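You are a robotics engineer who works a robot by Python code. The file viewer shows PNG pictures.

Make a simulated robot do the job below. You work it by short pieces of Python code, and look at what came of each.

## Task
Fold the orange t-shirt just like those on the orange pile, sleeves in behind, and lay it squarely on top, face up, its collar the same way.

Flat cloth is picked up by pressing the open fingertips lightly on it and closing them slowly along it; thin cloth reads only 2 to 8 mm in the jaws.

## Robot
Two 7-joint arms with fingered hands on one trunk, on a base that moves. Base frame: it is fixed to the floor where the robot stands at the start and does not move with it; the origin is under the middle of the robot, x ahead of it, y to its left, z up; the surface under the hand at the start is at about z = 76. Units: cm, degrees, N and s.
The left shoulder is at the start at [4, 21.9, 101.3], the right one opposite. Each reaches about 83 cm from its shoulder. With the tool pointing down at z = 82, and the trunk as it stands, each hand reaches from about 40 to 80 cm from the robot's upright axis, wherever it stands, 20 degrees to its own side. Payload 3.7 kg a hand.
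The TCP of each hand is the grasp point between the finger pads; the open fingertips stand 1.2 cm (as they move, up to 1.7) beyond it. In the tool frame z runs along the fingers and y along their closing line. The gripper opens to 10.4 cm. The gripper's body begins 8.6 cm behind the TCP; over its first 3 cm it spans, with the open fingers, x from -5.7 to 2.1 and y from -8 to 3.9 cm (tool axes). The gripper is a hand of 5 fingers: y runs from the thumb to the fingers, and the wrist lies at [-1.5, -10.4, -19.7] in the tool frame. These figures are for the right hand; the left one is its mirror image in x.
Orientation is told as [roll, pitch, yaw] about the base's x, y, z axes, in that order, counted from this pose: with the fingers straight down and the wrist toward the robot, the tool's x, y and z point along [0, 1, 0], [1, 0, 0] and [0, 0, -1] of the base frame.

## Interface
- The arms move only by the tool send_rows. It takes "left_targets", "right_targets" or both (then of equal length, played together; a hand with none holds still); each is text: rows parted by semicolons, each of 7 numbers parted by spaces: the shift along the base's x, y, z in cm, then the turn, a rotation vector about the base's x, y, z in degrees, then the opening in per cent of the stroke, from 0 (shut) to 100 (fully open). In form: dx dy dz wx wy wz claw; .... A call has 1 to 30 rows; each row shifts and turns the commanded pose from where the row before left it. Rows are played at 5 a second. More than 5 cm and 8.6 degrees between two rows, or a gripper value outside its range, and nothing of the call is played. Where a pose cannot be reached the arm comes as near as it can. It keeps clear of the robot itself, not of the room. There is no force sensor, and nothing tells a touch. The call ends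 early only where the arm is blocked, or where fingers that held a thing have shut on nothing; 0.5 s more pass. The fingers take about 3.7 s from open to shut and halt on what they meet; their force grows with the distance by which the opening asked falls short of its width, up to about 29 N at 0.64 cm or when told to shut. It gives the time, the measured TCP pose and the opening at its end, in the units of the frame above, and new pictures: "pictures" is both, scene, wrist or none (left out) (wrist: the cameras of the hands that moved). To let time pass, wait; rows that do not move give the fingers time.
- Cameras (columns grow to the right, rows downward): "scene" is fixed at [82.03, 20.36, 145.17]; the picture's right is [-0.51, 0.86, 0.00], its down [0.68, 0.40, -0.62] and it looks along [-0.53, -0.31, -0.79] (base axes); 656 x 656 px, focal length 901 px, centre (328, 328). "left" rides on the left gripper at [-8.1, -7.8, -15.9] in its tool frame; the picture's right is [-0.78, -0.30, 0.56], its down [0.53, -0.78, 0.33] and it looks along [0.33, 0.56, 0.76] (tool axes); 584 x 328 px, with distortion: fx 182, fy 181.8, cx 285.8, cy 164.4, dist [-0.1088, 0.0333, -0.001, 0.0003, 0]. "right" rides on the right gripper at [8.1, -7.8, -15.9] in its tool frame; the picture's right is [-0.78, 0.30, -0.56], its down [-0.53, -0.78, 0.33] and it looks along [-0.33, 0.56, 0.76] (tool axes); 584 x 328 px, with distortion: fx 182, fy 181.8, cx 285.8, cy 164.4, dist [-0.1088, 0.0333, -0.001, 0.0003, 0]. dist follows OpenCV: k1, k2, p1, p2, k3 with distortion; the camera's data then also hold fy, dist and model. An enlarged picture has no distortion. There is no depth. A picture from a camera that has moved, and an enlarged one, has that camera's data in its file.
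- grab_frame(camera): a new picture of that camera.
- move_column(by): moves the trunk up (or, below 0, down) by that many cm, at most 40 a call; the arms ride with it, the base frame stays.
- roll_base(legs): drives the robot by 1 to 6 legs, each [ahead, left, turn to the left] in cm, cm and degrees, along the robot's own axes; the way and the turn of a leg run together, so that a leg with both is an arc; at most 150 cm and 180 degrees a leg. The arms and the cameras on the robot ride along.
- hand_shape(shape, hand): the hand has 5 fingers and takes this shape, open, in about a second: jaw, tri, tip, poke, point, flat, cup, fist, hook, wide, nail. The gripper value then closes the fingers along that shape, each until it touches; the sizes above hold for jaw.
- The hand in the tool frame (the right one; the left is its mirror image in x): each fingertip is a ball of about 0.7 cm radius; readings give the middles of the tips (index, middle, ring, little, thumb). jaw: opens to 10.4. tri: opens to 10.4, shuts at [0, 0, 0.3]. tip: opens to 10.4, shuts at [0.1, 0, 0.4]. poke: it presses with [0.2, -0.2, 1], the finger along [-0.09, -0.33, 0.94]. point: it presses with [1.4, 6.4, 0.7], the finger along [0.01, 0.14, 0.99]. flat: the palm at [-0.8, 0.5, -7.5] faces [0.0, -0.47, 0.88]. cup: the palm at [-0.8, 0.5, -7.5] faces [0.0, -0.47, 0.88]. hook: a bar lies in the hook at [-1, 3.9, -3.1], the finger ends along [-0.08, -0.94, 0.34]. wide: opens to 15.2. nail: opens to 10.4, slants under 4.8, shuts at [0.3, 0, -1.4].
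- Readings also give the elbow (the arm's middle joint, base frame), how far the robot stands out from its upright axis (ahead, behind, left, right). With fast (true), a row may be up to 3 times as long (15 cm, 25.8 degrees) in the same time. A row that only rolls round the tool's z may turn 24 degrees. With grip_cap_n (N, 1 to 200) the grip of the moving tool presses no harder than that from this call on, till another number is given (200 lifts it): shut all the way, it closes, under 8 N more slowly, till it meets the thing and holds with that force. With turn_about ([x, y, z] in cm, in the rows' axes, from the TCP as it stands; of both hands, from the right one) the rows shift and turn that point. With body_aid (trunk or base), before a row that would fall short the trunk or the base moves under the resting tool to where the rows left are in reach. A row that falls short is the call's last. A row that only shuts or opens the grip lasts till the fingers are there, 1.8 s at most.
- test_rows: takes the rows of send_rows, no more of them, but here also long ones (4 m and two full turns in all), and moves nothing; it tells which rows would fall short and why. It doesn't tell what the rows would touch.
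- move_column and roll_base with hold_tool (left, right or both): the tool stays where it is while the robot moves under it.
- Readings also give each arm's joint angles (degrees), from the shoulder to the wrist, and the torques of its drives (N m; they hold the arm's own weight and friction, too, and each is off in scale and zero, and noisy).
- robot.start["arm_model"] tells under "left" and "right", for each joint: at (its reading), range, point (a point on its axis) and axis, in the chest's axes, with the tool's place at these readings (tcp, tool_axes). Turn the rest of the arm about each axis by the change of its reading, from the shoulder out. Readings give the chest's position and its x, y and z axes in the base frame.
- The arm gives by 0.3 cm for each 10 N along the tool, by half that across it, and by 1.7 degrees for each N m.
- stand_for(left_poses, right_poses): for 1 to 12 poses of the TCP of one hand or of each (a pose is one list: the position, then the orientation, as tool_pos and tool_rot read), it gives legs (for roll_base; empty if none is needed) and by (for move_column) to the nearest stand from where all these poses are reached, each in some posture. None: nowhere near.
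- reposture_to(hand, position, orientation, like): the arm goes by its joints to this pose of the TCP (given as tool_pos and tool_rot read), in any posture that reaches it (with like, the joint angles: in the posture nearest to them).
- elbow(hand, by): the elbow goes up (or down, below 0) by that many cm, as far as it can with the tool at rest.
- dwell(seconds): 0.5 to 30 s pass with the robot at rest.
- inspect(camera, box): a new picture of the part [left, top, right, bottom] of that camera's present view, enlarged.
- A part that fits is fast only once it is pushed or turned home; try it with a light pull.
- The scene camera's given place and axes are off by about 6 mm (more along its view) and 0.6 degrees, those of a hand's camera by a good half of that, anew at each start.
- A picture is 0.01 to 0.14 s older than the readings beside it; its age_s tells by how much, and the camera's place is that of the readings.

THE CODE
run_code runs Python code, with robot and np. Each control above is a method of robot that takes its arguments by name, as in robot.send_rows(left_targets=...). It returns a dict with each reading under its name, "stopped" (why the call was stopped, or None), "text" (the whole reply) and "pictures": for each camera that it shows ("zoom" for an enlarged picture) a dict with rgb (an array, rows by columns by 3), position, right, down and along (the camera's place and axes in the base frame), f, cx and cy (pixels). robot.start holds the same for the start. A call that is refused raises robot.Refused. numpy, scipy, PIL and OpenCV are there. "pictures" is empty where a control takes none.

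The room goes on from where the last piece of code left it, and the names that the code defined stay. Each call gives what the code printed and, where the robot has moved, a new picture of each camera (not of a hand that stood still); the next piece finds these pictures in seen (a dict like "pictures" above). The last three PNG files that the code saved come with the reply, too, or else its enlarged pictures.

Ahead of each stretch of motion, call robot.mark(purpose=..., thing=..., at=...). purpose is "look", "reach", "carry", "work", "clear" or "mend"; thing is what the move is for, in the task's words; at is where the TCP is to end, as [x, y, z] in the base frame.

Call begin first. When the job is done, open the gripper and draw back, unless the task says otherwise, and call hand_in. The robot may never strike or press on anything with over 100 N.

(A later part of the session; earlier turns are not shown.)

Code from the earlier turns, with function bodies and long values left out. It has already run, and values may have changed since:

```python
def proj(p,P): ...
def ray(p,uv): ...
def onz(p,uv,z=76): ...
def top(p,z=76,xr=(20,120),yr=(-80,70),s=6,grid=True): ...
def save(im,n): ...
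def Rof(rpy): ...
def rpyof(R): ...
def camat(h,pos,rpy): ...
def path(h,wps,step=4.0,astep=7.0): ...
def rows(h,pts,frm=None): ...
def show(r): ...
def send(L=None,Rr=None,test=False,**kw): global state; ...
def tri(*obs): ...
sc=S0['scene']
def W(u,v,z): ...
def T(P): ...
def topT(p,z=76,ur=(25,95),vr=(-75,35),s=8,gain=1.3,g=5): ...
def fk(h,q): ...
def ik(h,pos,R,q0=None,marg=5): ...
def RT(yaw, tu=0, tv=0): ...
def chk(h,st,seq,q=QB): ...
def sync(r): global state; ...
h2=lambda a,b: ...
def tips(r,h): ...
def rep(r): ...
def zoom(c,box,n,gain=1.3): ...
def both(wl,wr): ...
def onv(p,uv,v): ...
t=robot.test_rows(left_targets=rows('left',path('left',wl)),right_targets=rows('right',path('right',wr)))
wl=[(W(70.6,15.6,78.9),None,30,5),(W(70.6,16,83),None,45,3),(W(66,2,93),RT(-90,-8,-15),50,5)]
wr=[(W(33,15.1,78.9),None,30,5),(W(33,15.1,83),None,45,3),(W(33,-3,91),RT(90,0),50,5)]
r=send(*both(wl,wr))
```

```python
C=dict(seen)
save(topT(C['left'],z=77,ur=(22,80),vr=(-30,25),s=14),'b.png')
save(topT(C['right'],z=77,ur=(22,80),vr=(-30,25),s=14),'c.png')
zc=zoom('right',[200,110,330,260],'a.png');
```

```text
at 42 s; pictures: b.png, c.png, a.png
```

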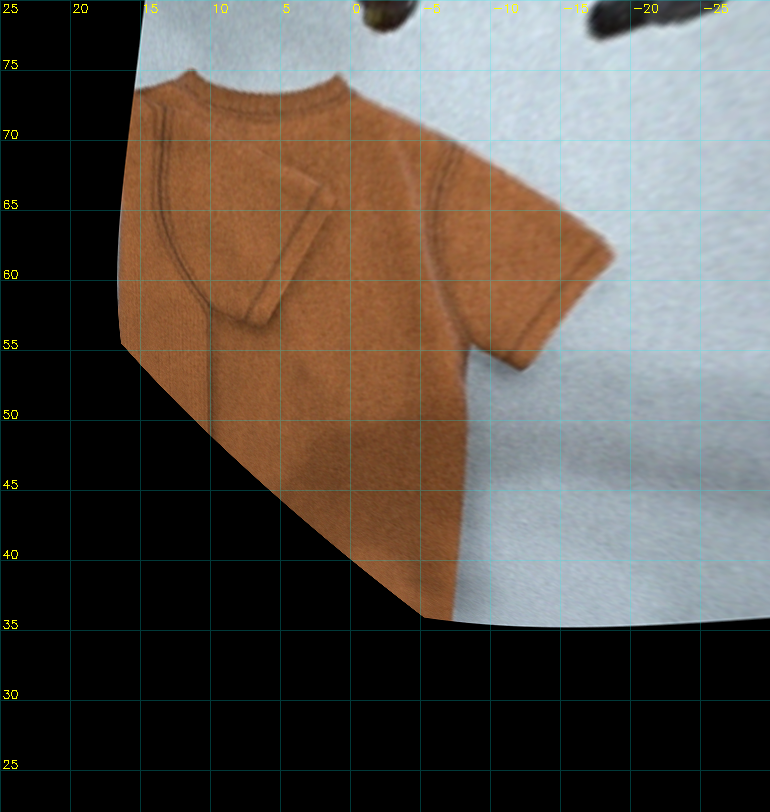

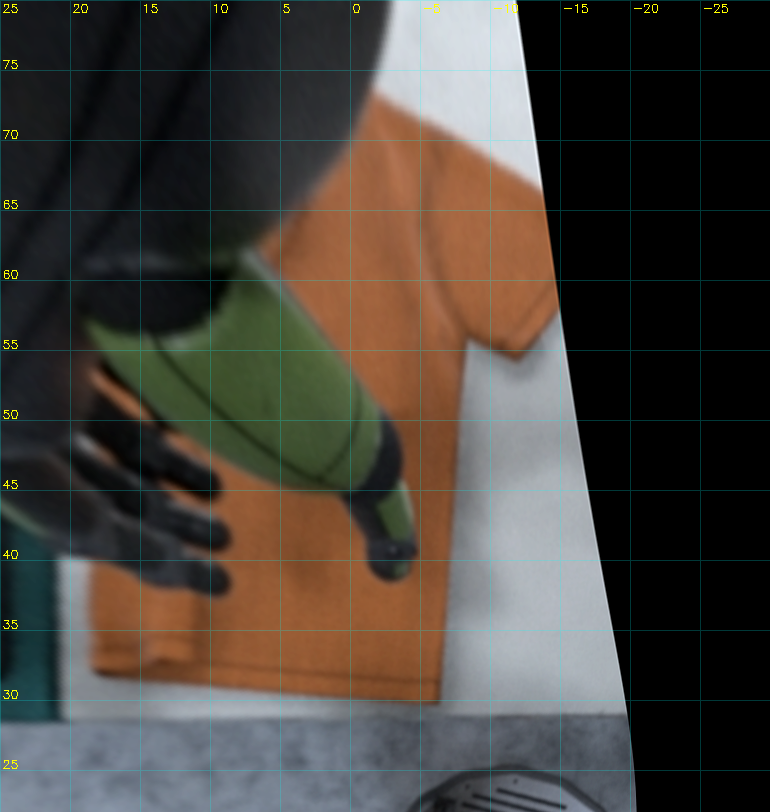

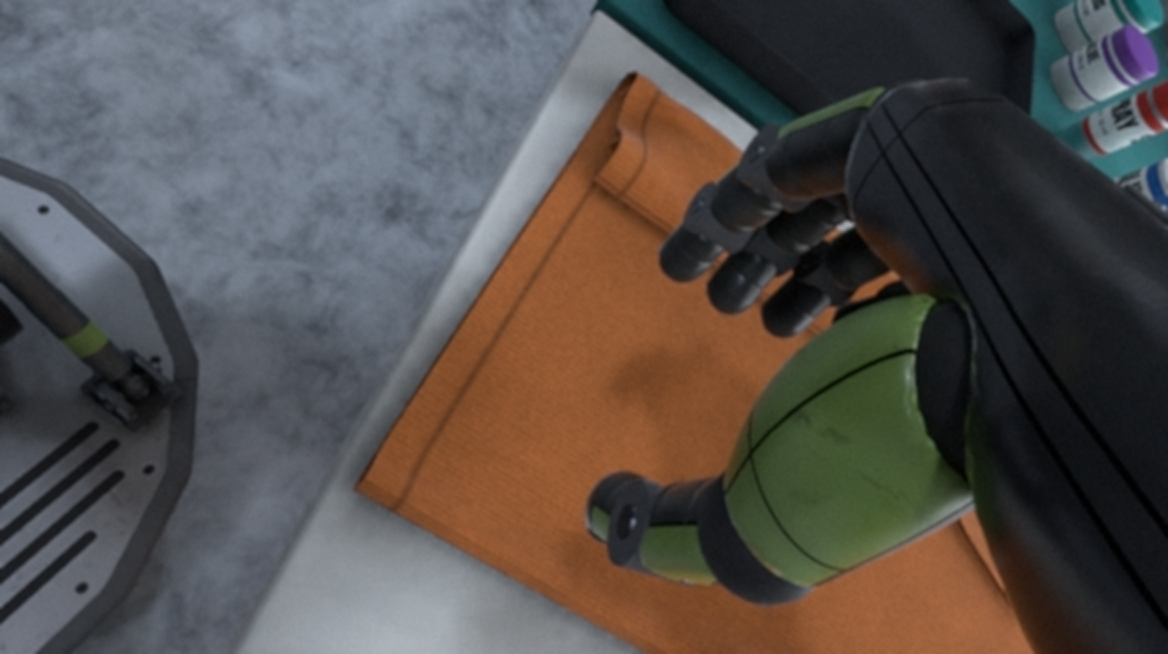

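```python
robot.mark(purpose='reach',thing='orange t-shirt sleeve and hem corner',at=W(61.6,-17.2,77.5).round(1).tolist())
wl=[(W(62,-15,84),RT(-94,0,-8),32,6),(W(61.7,-17.2,79.5),RT(-94,0,-6),31,3)]
wr=[(W(32,-5.3,84),RT(86,5),32,6),(W(31.8,-5.5,79.5),RT(86,6),29,3)]
r=send(*both(wl,wr),pictures='both');rep(r)
P=r['pictures']
save(topT(P['left'],z=76.8,ur=(48,78),vr=(-28,12),s=20),'b.png')
save(topT(P['right'],z=76.8,ur=(24,54),vr=(-18,22),s=20),'c.png')
```

```text
t 44.5 | stopped None | left_tool_pos [63.9, -0.53, 79.55] | left_tool_rot [6.0, 0.2, -78.9] | left_finger_gap 3.4 | right_tool_pos [32.14, 2.93, 79.54] | right_tool_rot [0.3, -5.8, 101.0] | right_finger_gap 3.02 | 
left T [ 61.59 -17.05  79.55] err [-0.11  0.15  0.05] rot err [-0.2 -0.1  0.1] gap 3.4
  tips [[60.95, -19.36, 79.12], [62.59, -19.49, 79.28], [64.09, -19.63, 79.81], [65.52, -19.94, 81.17], [61.76, -14.67, 79.28]]
  local [[-0.52, 2.35, 0.37], [1.13, 2.37, 0.38], [2.69, 2.4, 0.01], [4.27, 2.61, -1.19], [-0.02, -2.39, 0.28]]
  q [74.0, 27.2, -66.4, 63.0, 94.1, -68.8, -52.6] tq [10.96, 1.03, 7.0, 3.41, 0.63, 0.54, -0.13]
right T [31.8  -5.49 79.54] err [0.   0.01 0.04] rot err [-0.2 -0.2  0. ] gap 3.02
  tips [[31.41, -3.24, 79.33], [33.09, -3.29, 79.32], [34.77, -3.37, 79.71], [36.35, -3.38, 81.0], [31.64, -7.79, 79.0]]
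  local [[0.55, 2.18, 0.44], [-1.13, 2.25, 0.44], [-2.81, 2.33, 0.05], [-4.38, 2.56, -1.23], [0.0, -2.35, 0.3]]
  q [84.4, 11.7, -95.0, 110.2, 84.9, -43.3, -3.0] tq [13.08, -0.4, 7.66, 0.39, 0.13, 0.86, 0.03]
at 45 s; pictures: scene, right, left, b.png, c.png
```

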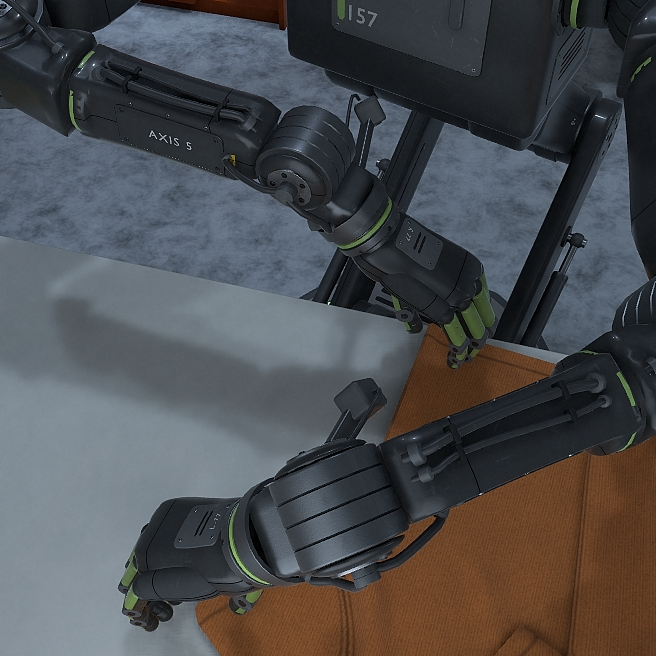

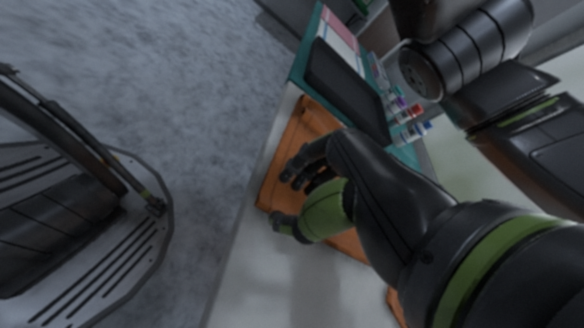

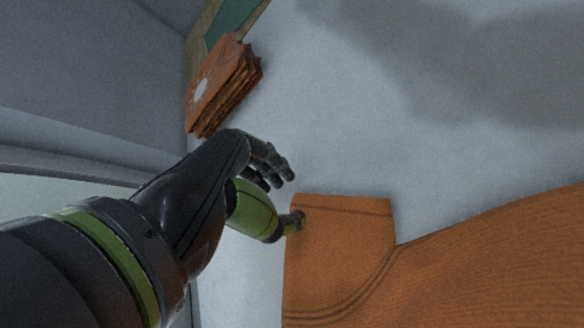

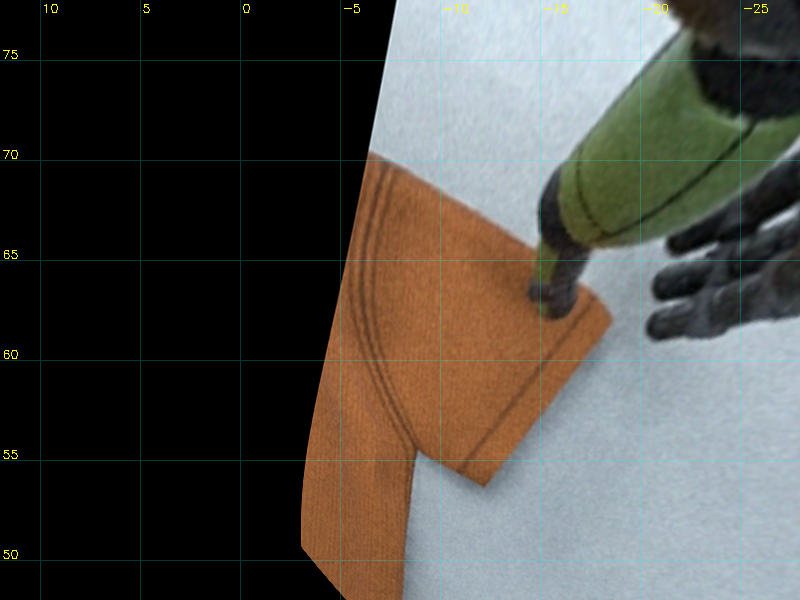

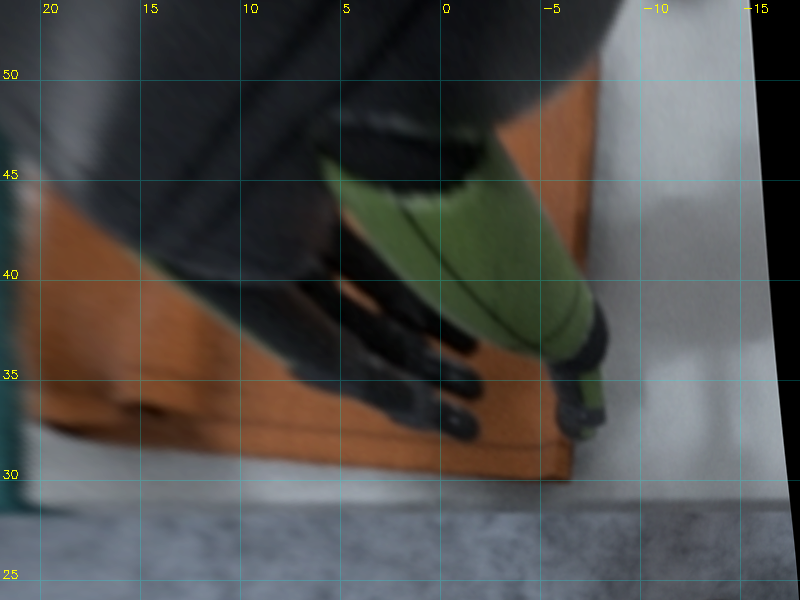

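```python
robot.mark(purpose='reach',thing='orange t-shirt sleeve and hem corner',at=W(61.5,-16.2,77.2).round(1).tolist())
wl=[(W(61.5,-17.1,77.25),RT(-94,1.5,-6),31,3),(None,None,31,1),(W(61.55,-16.2,77.15),None,0,9),(None,None,0,1)]
wr=[(W(31.6,-5.5,77.3),RT(86,6),29,3),(None,None,29,1),(W(31.65,-4.6,77.2),None,0,9),(None,None,0,1)]
r=send(*both(wl,wr));rep(r)
zoom('right',[230,150,340,250],'a.png');zoom('left',[240,150,370,260],'b.png');
```

```text
t 47.8 | stopped None | left_tool_pos [63.48, 0.24, 77.73] | left_tool_rot [5.9, 1.2, -78.9] | left_finger_gap 0.02 | right_tool_pos [31.65, 3.76, 77.57] | right_tool_rot [0.2, -6.1, 101.0] | right_finger_gap 0.41 | 
left T [ 61.38 -16.2   77.73] err [-0.17  0.    0.58] rot err [-0.7 -0.2 -0.1] gap 0.02
  tips [[60.65, -16.69, 77.33], [62.52, -16.77, 77.53], [64.16, -16.69, 77.96], [65.45, -17.16, 79.37], [61.43, -16.64, 77.99]]
  local [[-0.73, 0.55, 0.32], [1.15, 0.5, 0.31], [2.82, 0.3, 0.05], [4.28, 0.65, -1.22], [0.11, 0.43, -0.26]]
  q [72.2, 27.8, -66.5, 62.9, 93.3, -68.3, -53.6] tq [8.3, 0.89, 3.83, 1.96, -0.32, 0.47, -0.22]
right T [31.54 -4.56 77.57] err [-0.11  0.04  0.37] rot err [ 0.2 -0.2 -0. ] gap 0.41
  tips [[30.61, -3.92, 77.29], [32.87, -3.59, 77.39], [34.38, -4.26, 77.63], [35.85, -4.29, 78.84], [31.52, -4.22, 77.82]]
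  local [[0.98, 0.54, 0.34], [-1.26, 1.03, 0.29], [-2.81, 0.5, -0.02], [-4.27, 0.7, -1.22], [0.05, 0.36, -0.21]]
  q [82.6, 10.0, -97.3, 108.7, 81.9, -41.2, -2.1] tq [11.91, -0.61, 4.88, 0.36, 0.01, 0.24, -0.06]
at 49 s; pictures: scene, right, left, a.png, b.png
```

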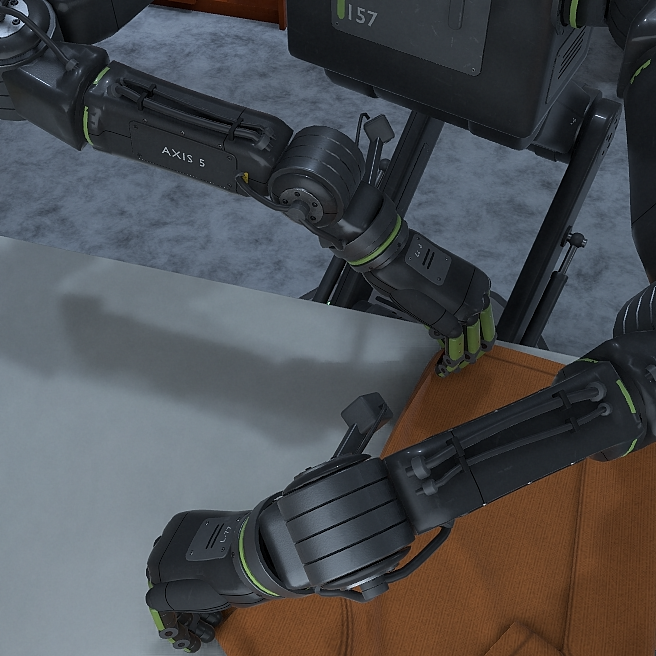

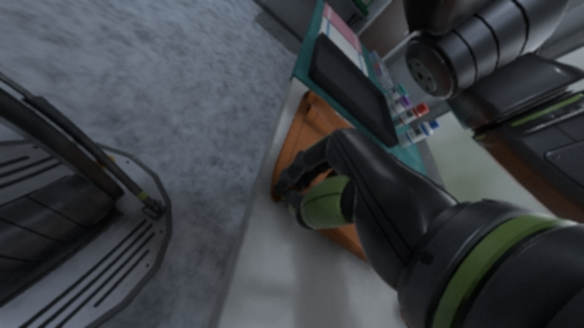

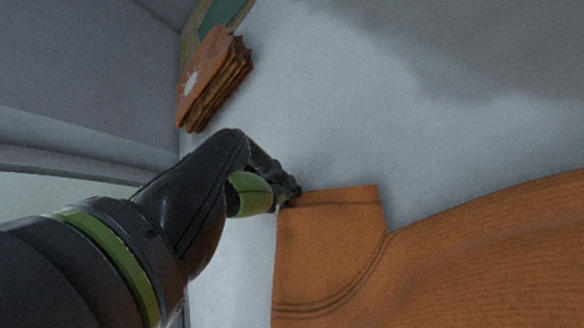

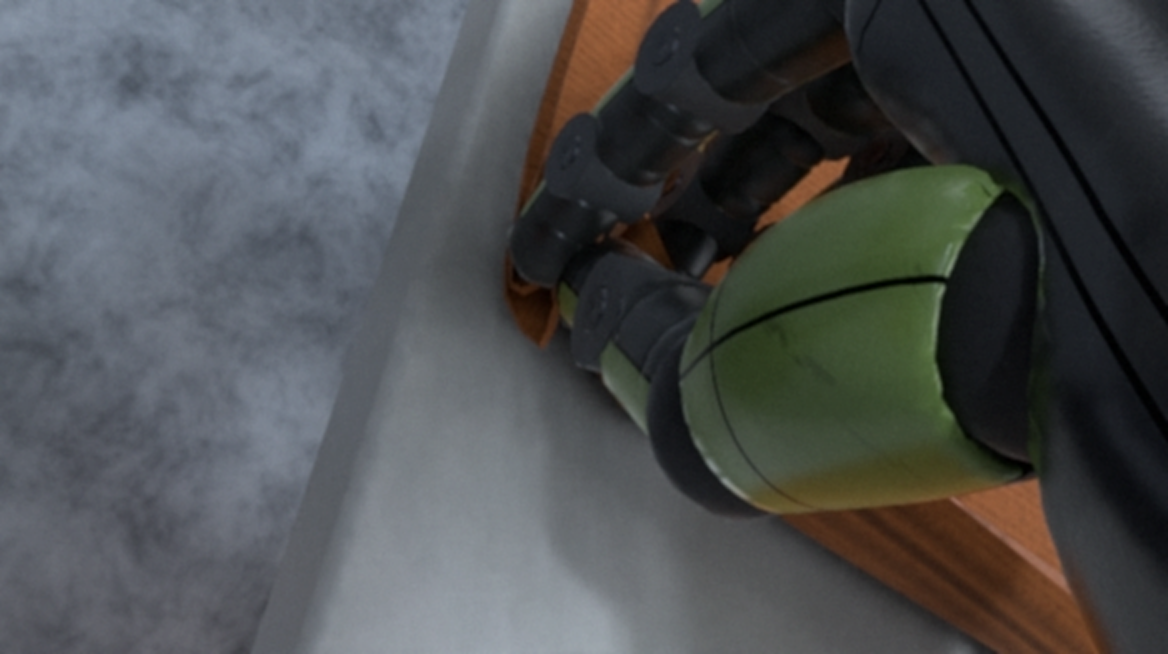

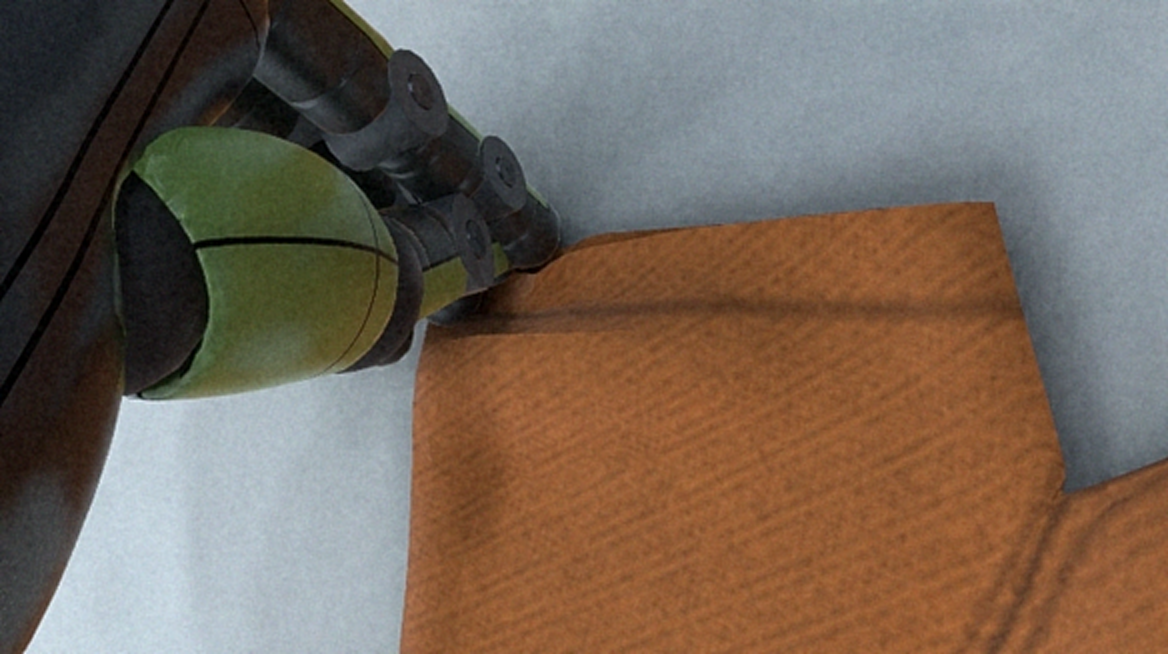

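```python
robot.mark(purpose='mend',thing='orange t-shirt sleeve',at=W(60.7,-13,77.3).round(1).tolist())
r=send(path('left',[(W(61.5,-16.2,78.6),None,10,2),(W(60.9,-13.3,79.5),RT(-94,-4,-4),42,6)]),None,pictures='both');rep(r)
P=r['pictures']
save(topT(P['left'],z=76.9,ur=(48,78),vr=(-28,12),s=20),'b.png')
zoom('left',[240,150,410,280],'a.png');
```

```text
t 51.5 | stopped None | left_tool_pos [62.12, 2.98, 79.52] | left_tool_rot [4.2, -3.9, -79.3] | left_finger_gap 4.44 | right_tool_pos [31.68, 3.81, 77.63] | right_tool_rot [0.1, -6.2, 101.1] | right_finger_gap 0.3 | 
left T [ 60.77 -13.2   79.52] err [-0.13  0.1   0.02] rot err [-0.2  0.  -0. ] gap 4.44
  tips [[59.95, -16.04, 79.2], [61.67, -16.15, 79.37], [63.35, -16.29, 79.84], [64.72, -16.5, 81.21], [61.05, -10.27, 79.02]]
  local [[-0.65, 2.87, 0.47], [1.09, 2.86, 0.43], [2.8, 2.9, 0.08], [4.28, 3.1, -1.17], [0.03, -2.97, 0.3]]
  q [70.8, 34.0, -63.4, 66.9, 99.7, -69.4, -56.5] tq [10.56, 1.69, 6.84, 3.13, 0.67, 0.53, -0.12]
right T [31.59 -4.52 77.63] err [-0.06  0.08  0.43] rot err [ 0.3 -0.3  0.1] gap 0.3
  tips [[31.34, -3.7, 77.41], [32.99, -3.36, 77.35], [34.42, -4.25, 77.61], [35.96, -4.43, 78.83], [32.11, -4.27, 77.82]]
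  local [[0.3, 0.77, 0.31], [-1.32, 1.21, 0.41], [-2.81, 0.46, 0.07], [-4.36, 0.51, -1.16], [-0.51, 0.3, -0.16]]
  q [82.6, 10.0, -97.3, 108.8, 81.7, -41.1, -2.0] tq [11.26, 0.13, 4.77, -0.29, -0.2, 0.0, -0.01]
at 52 s; pictures: scene, left, b.png, a.png
```

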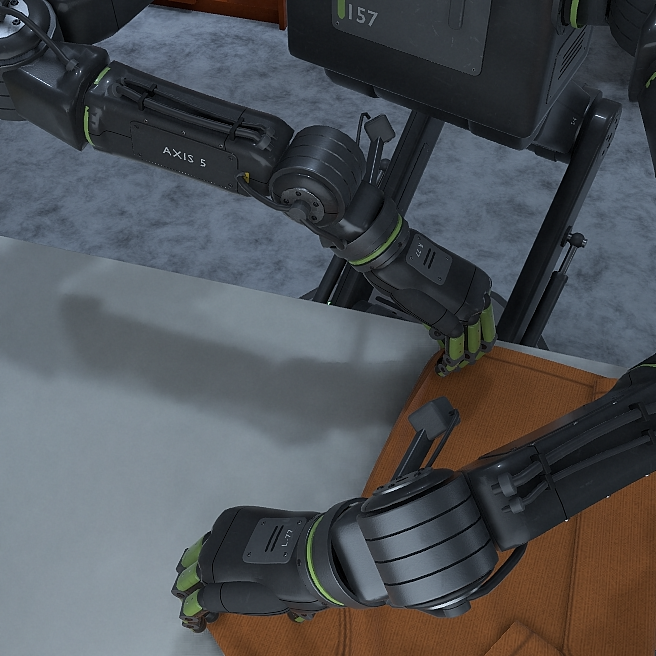

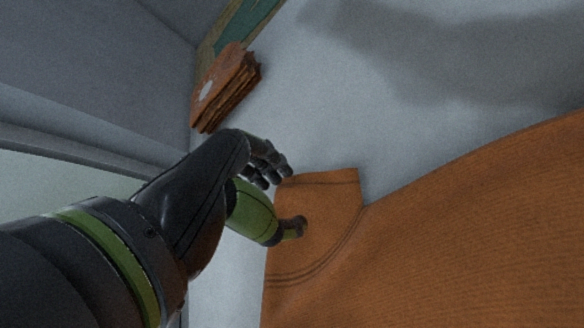

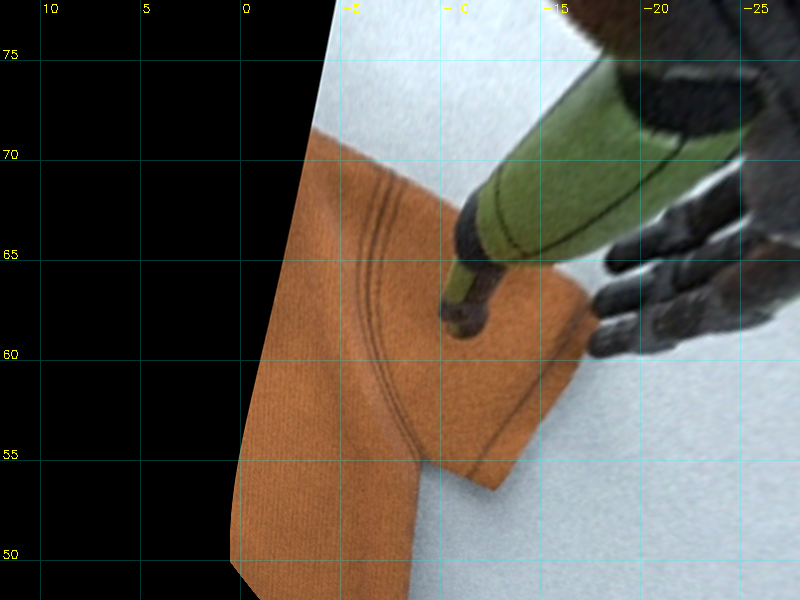

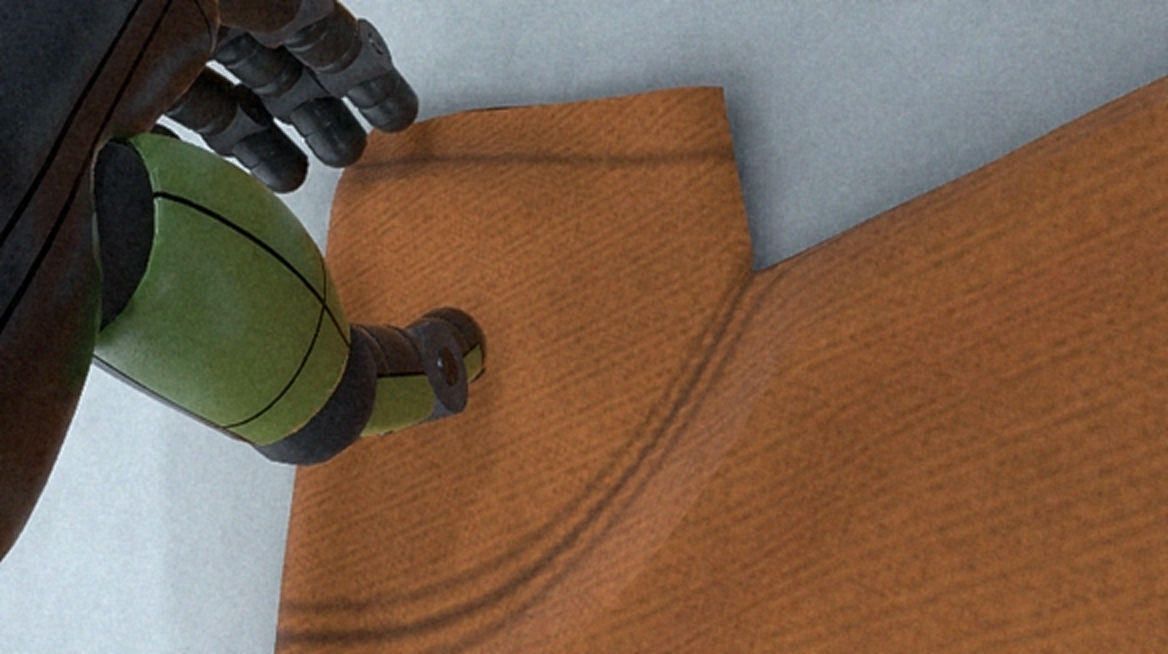

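```python
robot.mark(purpose='mend',thing='orange t-shirt sleeve',at=W(61.2,-13.3,77.3).round(1).tolist())
r=send(path('left',[(W(61.2,-13.3,77.35),RT(-94,-3,-4),44,3),(None,None,44,1),(W(61.2,-13.3,77.3),None,0,12),(None,None,0,1)]),None);rep(r)
zoom('left',[240,150,410,280],'a.png');zoom('right',[230,150,340,250],'b.png');
```

```text
t 57.9 | stopped None | left_tool_pos [62.43, 3.06, 77.77] | left_tool_rot [4.3, -3.4, -79.3] | left_finger_gap 0.6 | right_tool_pos [31.7, 3.8, 77.64] | right_tool_rot [0.0, -6.2, 101.0] | right_finger_gap 0.3 | 
left T [ 61.09 -13.2   77.77] err [-0.11  0.1   0.47] rot err [-0.7 -0.2 -0.1] gap 0.6
  tips [[60.56, -14.49, 77.4], [62.13, -14.24, 77.72], [63.83, -13.97, 78.03], [65.23, -14.34, 79.28], [61.09, -13.27, 77.81]]
  local [[-0.47, 1.3, 0.41], [1.1, 0.95, 0.19], [2.79, 0.58, -0.02], [4.31, 0.91, -1.14], [0.0, 0.07, -0.04]]
  q [69.5, 32.9, -63.6, 64.7, 98.9, -68.6, -58.4] tq [8.6, 1.05, 4.25, 1.75, -0.17, 0.28, -0.24]
right T [31.6  -4.53 77.64] err [-0.05  0.07  0.44] rot err [ 0.3 -0.4 -0. ] gap 0.3
  tips [[31.36, -3.72, 77.41], [32.88, -3.45, 77.35], [34.44, -4.27, 77.62], [35.98, -4.46, 78.85], [32.13, -4.29, 77.83]]
  local [[0.3, 0.77, 0.31], [-1.2, 1.13, 0.41], [-2.81, 0.46, 0.07], [-4.36, 0.51, -1.16], [-0.51, 0.3, -0.16]]
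  q [82.6, 10.0, -97.3, 108.7, 81.8, -41.1, -2.1] tq [10.86, 0.15, 4.47, 0.07, 0.04, 0.03, -0.02]
at 58 s; pictures: scene, left, a.png, b.png
```

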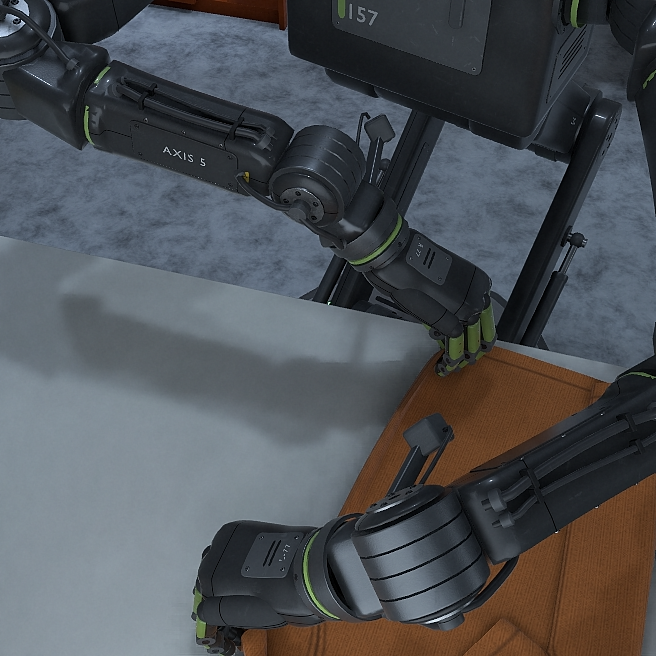

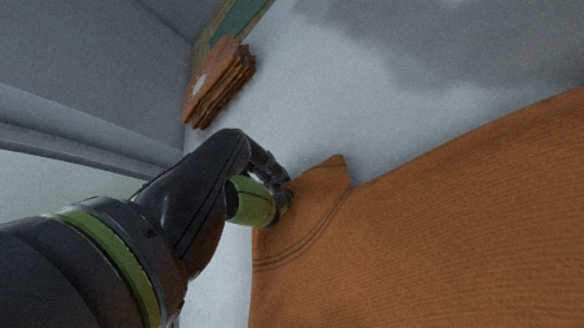

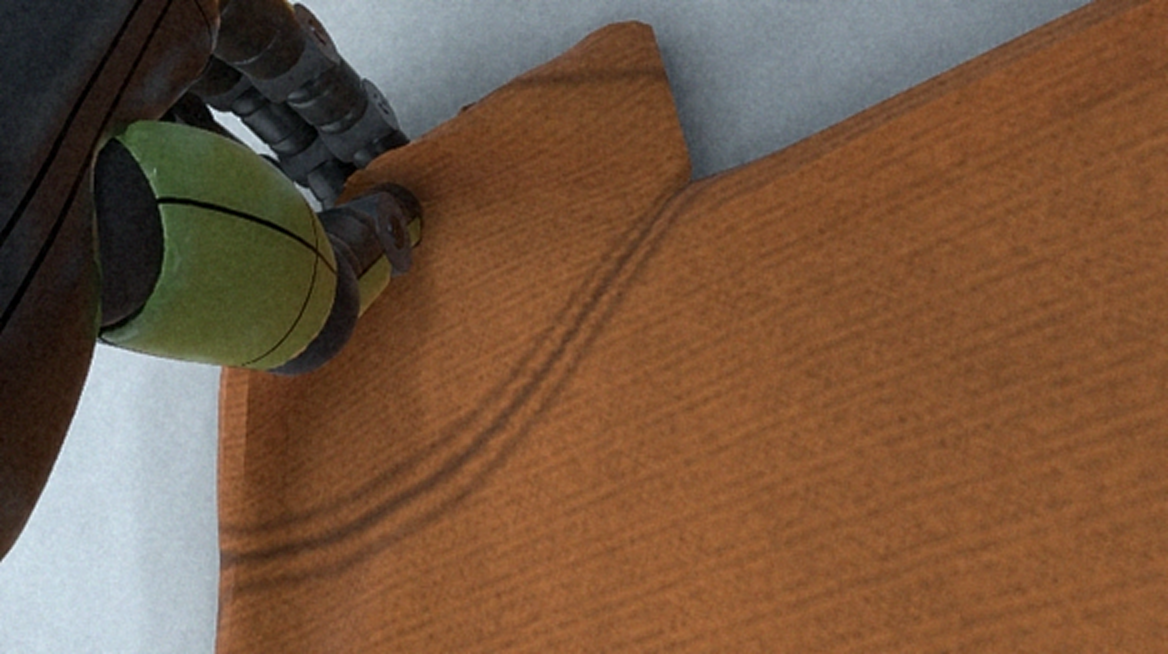

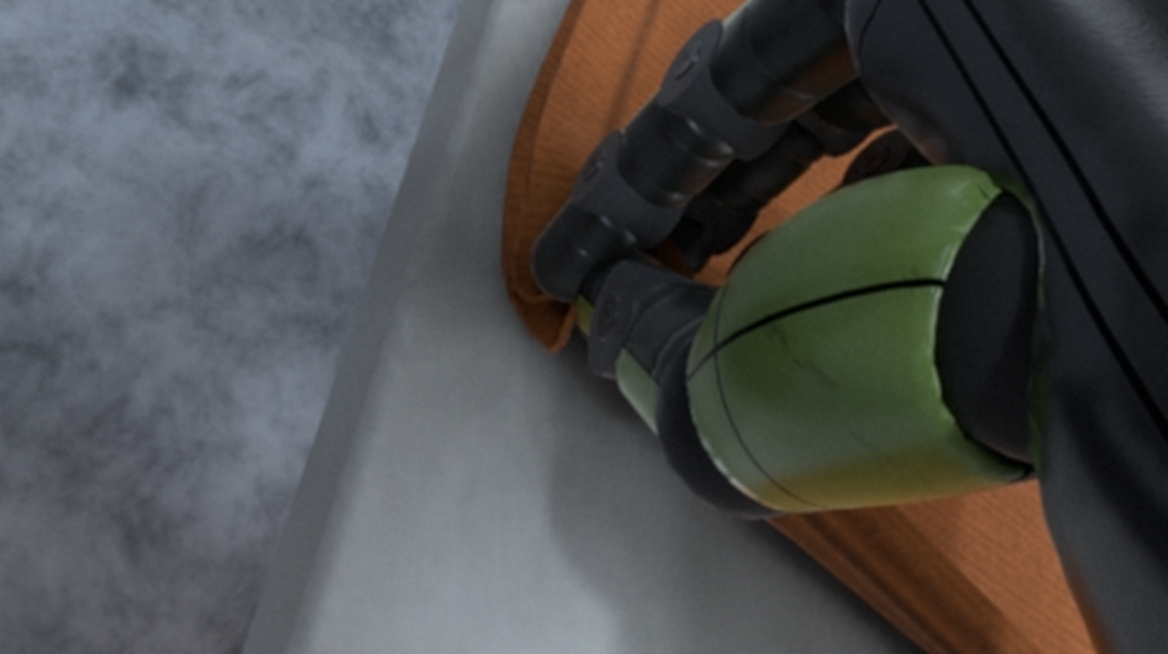

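```python
robot.mark(purpose='work',thing='orange t-shirt second side',at=W(61.6,-8,85).round(1).tolist())
wl=[(W(61.3,-12.5,80.5),RT(-94,-4,-4),0,3),(W(61.6,-8.5,84.5),RT(-94,-8,-4),0,3)]
wr=[(W(31.65,-4.3,78.8),RT(86,4),0,3),(W(31.7,-2.8,80.4),RT(86,0),0,3)]
r=send(*both(wl,wr),pictures='both');rep(r)
P=r['pictures']
save(topT(P['scene'],z=77,ur=(22,70),vr=(-20,20),s=16),'c.png')
zoom('left',[260,150,584,328],'a.png');zoom('right',[230,120,360,260],'b.png');
```

```text
t 59.9 | stopped None | left_tool_pos [61.62, 7.87, 84.59] | left_tool_rot [4.5, -8.0, -79.3] | left_finger_gap 0.3 | right_tool_pos [31.28, 5.58, 80.48] | right_tool_rot [-0.2, -0.1, 101.0] | right_finger_gap 0.28 | 
left T [61.56 -8.35 84.59] err [-0.04  0.15  0.09] rot err [-0.3  0.   0.3] gap 0.3
  tips [[60.55, -9.51, 84.25], [62.75, -9.26, 84.52], [64.37, -8.91, 84.96], [65.68, -9.08, 86.2], [61.28, -8.64, 84.62]]
  local [[-0.95, 1.18, 0.44], [1.24, 0.8, 0.28], [2.86, 0.4, -0.09], [4.27, 0.64, -1.2], [-0.25, 0.31, -0.01]]
  q [72.9, 40.6, -59.5, 68.0, 106.1, -74.1, -60.0] tq [10.68, 1.82, 6.88, 3.16, 0.76, 0.39, -0.06]
right T [31.66 -2.71 80.48] err [-0.04  0.09  0.08] rot err [ 0.1 -0.2 -0. ] gap 0.28
  tips [[31.41, -1.92, 80.17], [32.91, -1.57, 80.0], [34.51, -2.58, 80.49], [36.04, -2.5, 81.66], [32.19, -2.44, 80.64]]
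  local [[0.3, 0.77, 0.31], [-1.17, 1.22, 0.49], [-2.84, 0.32, 0.0], [-4.36, 0.51, -1.16], [-0.51, 0.3, -0.16]]
  q [88.3, 3.3, -94.9, 105.7, 85.3, -48.5, 2.1] tq [13.53, 0.26, 7.79, -0.18, 0.0, 0.7, 0.06]
at 60 s; pictures: scene, right, left, c.png, a.png, b.png
```

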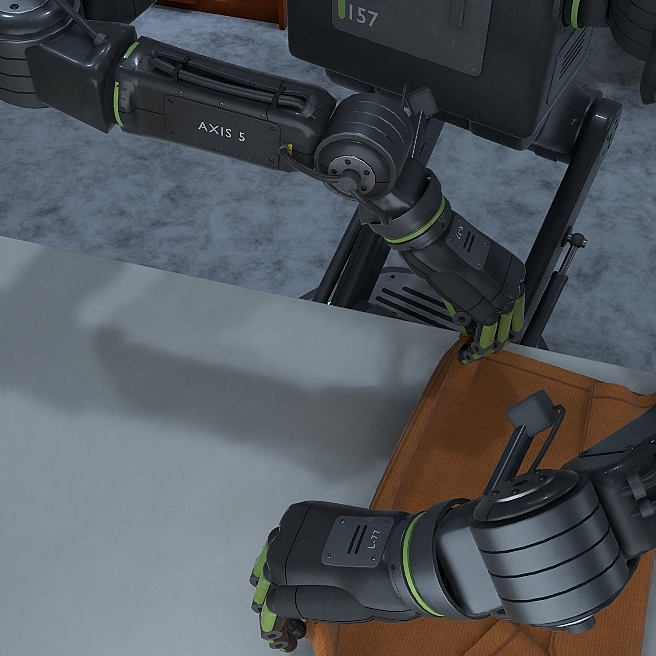

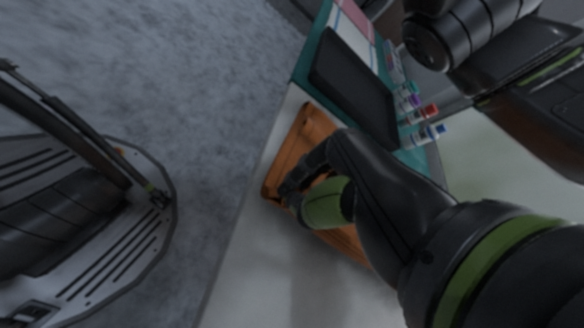

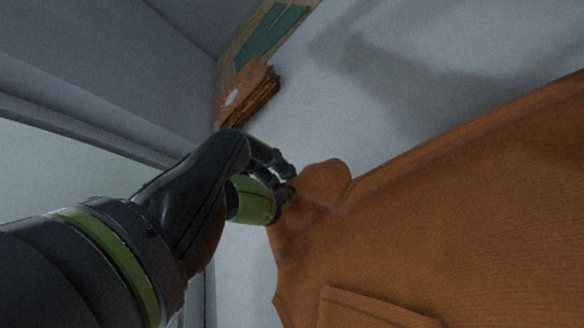

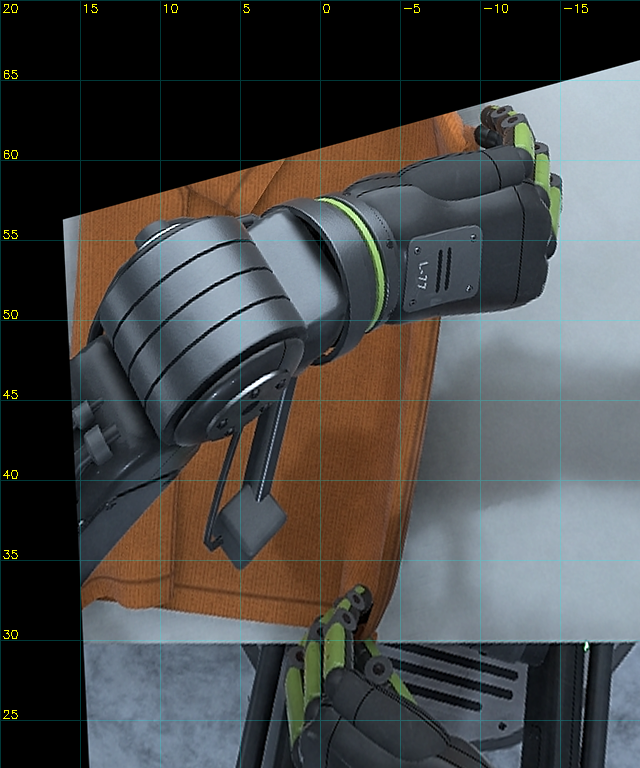

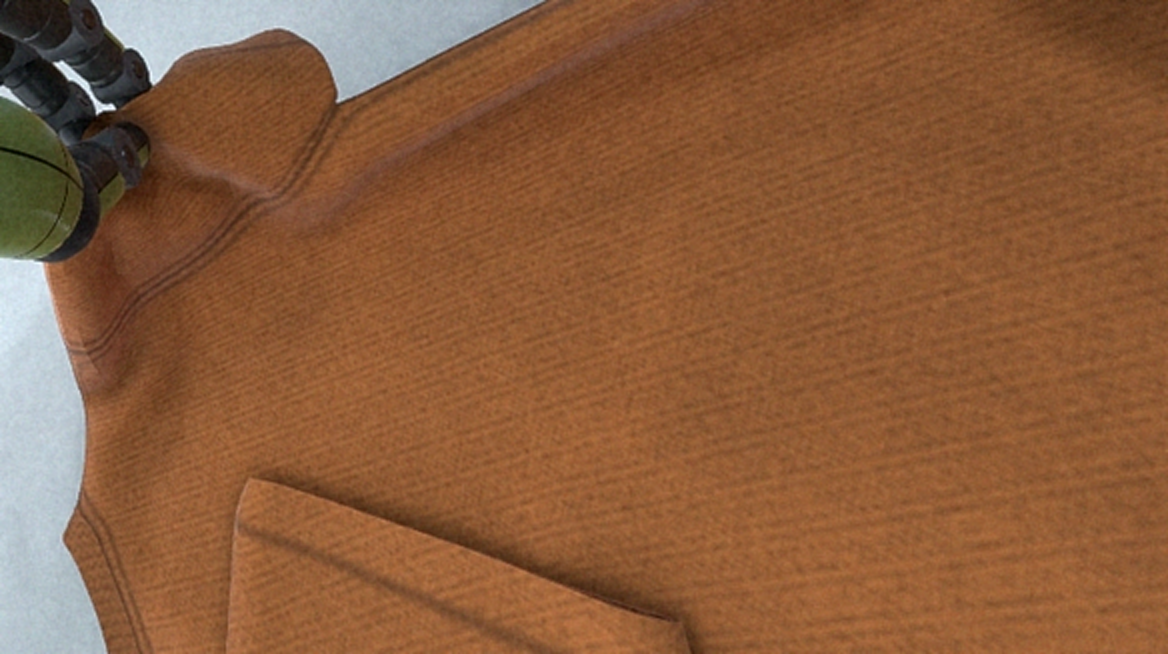

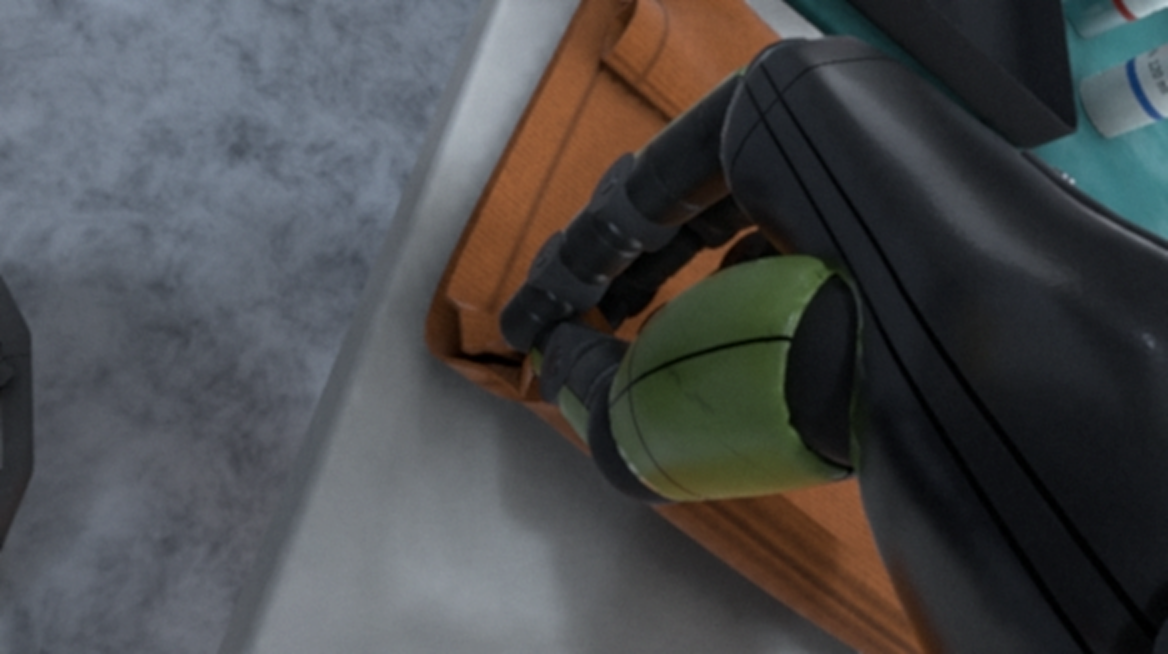

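```python
P=dict(seen)
save(topT(P['left'],z=77,ur=(45,80),vr=(-15,20),s=20),'a.png')
save(topT(P['right'],z=77,ur=(25,60),vr=(-12,23),s=20),'b.png')
print([T(onz(P['right'],uv,z)).round(1).tolist() for uv,z in [((306,101),77.3),((302,128),77.3)]])
print([T(onz(P['scene'],uv,z)).round(1).tolist() for uv,z in [((650,590),77.3),((645,640),77.3),((594,383),77.3),((550,630),77.3)]])
```

```text
[[32.6, 17.8, 77.3], [33.3, 11.2, 77.3]]
[[51.3, 15.3, 77.3], [55.4, 15.2, 77.3], [32.6, 9.3, 77.3], [56.6, 8.2, 77.3]]
at 60 s; pictures: a.png, b.png
```

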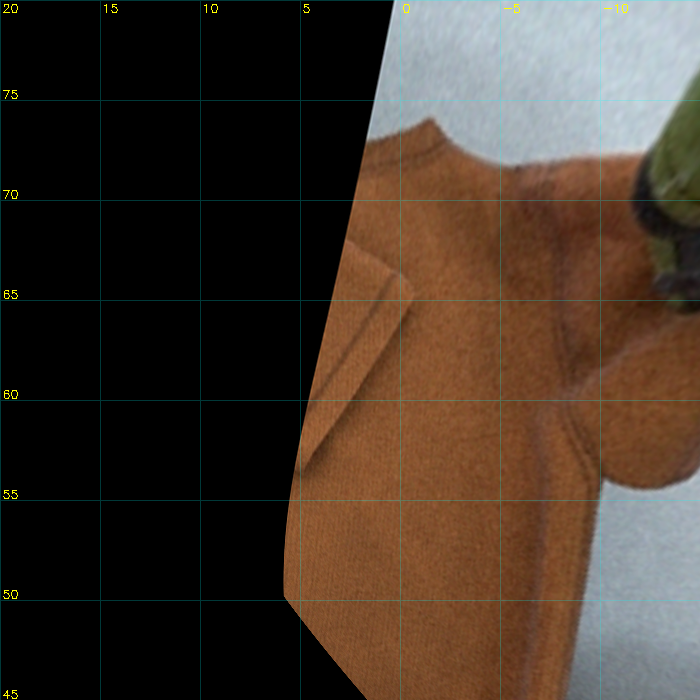

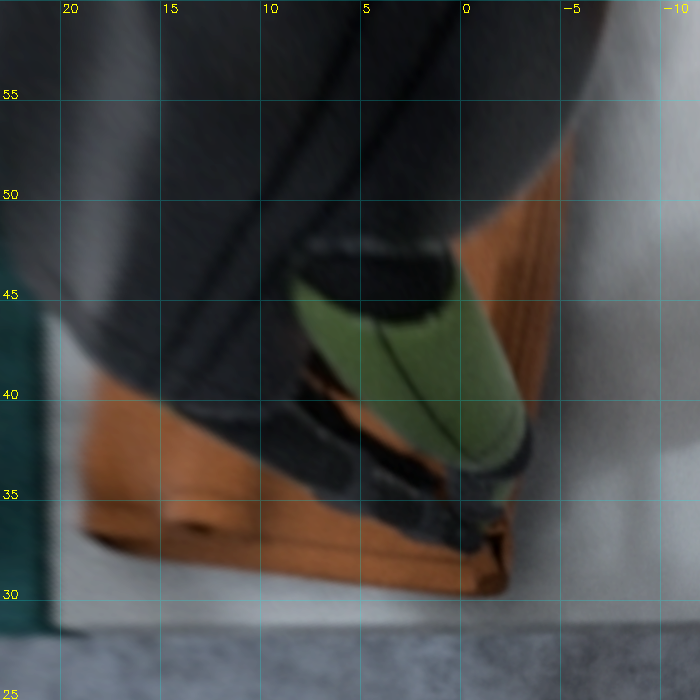

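```python
robot.mark(purpose='work',thing='orange t-shirt second side',at=W(62.6,5,80).round(1).tolist())
wl=[(W(62,-3.5,85.3),RT(-94,-14,-4),0,3),(W(62.3,1.5,83.3),RT(-94,-22,-4),0,3),(W(62.6,5,80.2),RT(-94,-30,-4),0,3)]
wr=[(W(31.8,-0.8,81),RT(86,-6),0,3),(W(32.0,1.5,80.6),RT(86,-13),0,3),(W(32.2,3.2,79.3),RT(86,-20),0,3)]
t=robot.test_rows(left_targets=rows('left',path('left',wl)),right_targets=rows('right',path('right',wr)));print(t['text'])
if 'every row' in t['text']:
    r=send(*both(wl,wr),pictures='both');rep(r)
    P=r['pictures']
    save(topT(P['scene'],z=77.3,ur=(22,70),vr=(-20,20),s=16),'c.png')
    zoom('left',[260,0,584,250],'a.png');zoom('right',[230,120,400,300],'b.png');
```

```text
every row is in reach
left fingertips at the last pose, as now bent (base frame): [[58.3, 19.8, 80.4], [60.4, 20.5, 80.6], [61.8, 21.3, 80.8], [63.1, 22.0, 82.1], [58.9, 20.9, 80.5]]
right fingertips at the last pose, as now bent (base frame): [[29.9, 12.0, 78.8], [31.3, 12.6, 78.5], [32.9, 12.3, 79.3], [34.3, 13.2, 80.4], [30.7, 11.9, 79.4]]
t 62.5 | stopped None | left_tool_pos [59.07, 21.1, 80.31] | left_tool_rot [7.1, -29.7, -81.8] | left_finger_gap 0.14 | right_tool_pos [30.24, 11.46, 79.38] | right_tool_rot [-1.4, 19.8, 100.8] | right_finger_gap 0.28 | 
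left T [62.52  5.09 80.31] err [-0.08  0.09  0.11] rot err [-0.2 -0.2  0.2] gap 0.14
  tips [[61.52, 4.16, 80.25], [63.69, 3.69, 80.66], [65.27, 4.6, 80.86], [66.61, 4.9, 82.12], [62.8, 4.71, 80.73]]
  local [[-0.94, 0.88, 0.46], [1.28, 1.26, 0.48], [2.82, 0.41, -0.05], [4.27, 0.64, -1.2], [0.35, 0.51, -0.15]]
  q [58.5, 48.7, -45.3, 47.8, 128.7, -85.2, -94.4] tq [9.35, 5.41, 5.33, 3.51, 1.19, -0.01, -0.05]
right T [32.18  3.24 79.38] err [-0.02  0.04  0.08] rot err [0.1 0.1 0. ] gap 0.28
  tips [[31.93, 3.88, 78.82], [33.43, 4.15, 78.53], [35.03, 3.36, 79.34], [36.56, 3.83, 80.4], [32.71, 3.55, 79.44]]
  local [[0.3, 0.77, 0.31], [-1.17, 1.22, 0.49], [-2.84, 0.32, 0.0], [-4.36, 0.51, -1.16], [-0.51, 0.3, -0.16]]
  q [89.4, -20.6, -93.2, 82.1, 88.0, -69.7, 1.6] tq [11.49, 0.54, 7.54, -0.16, -0.04, 0.38, -0.03]
at 63 s; pictures: scene, right, left, c.png, a.png, b.png
```

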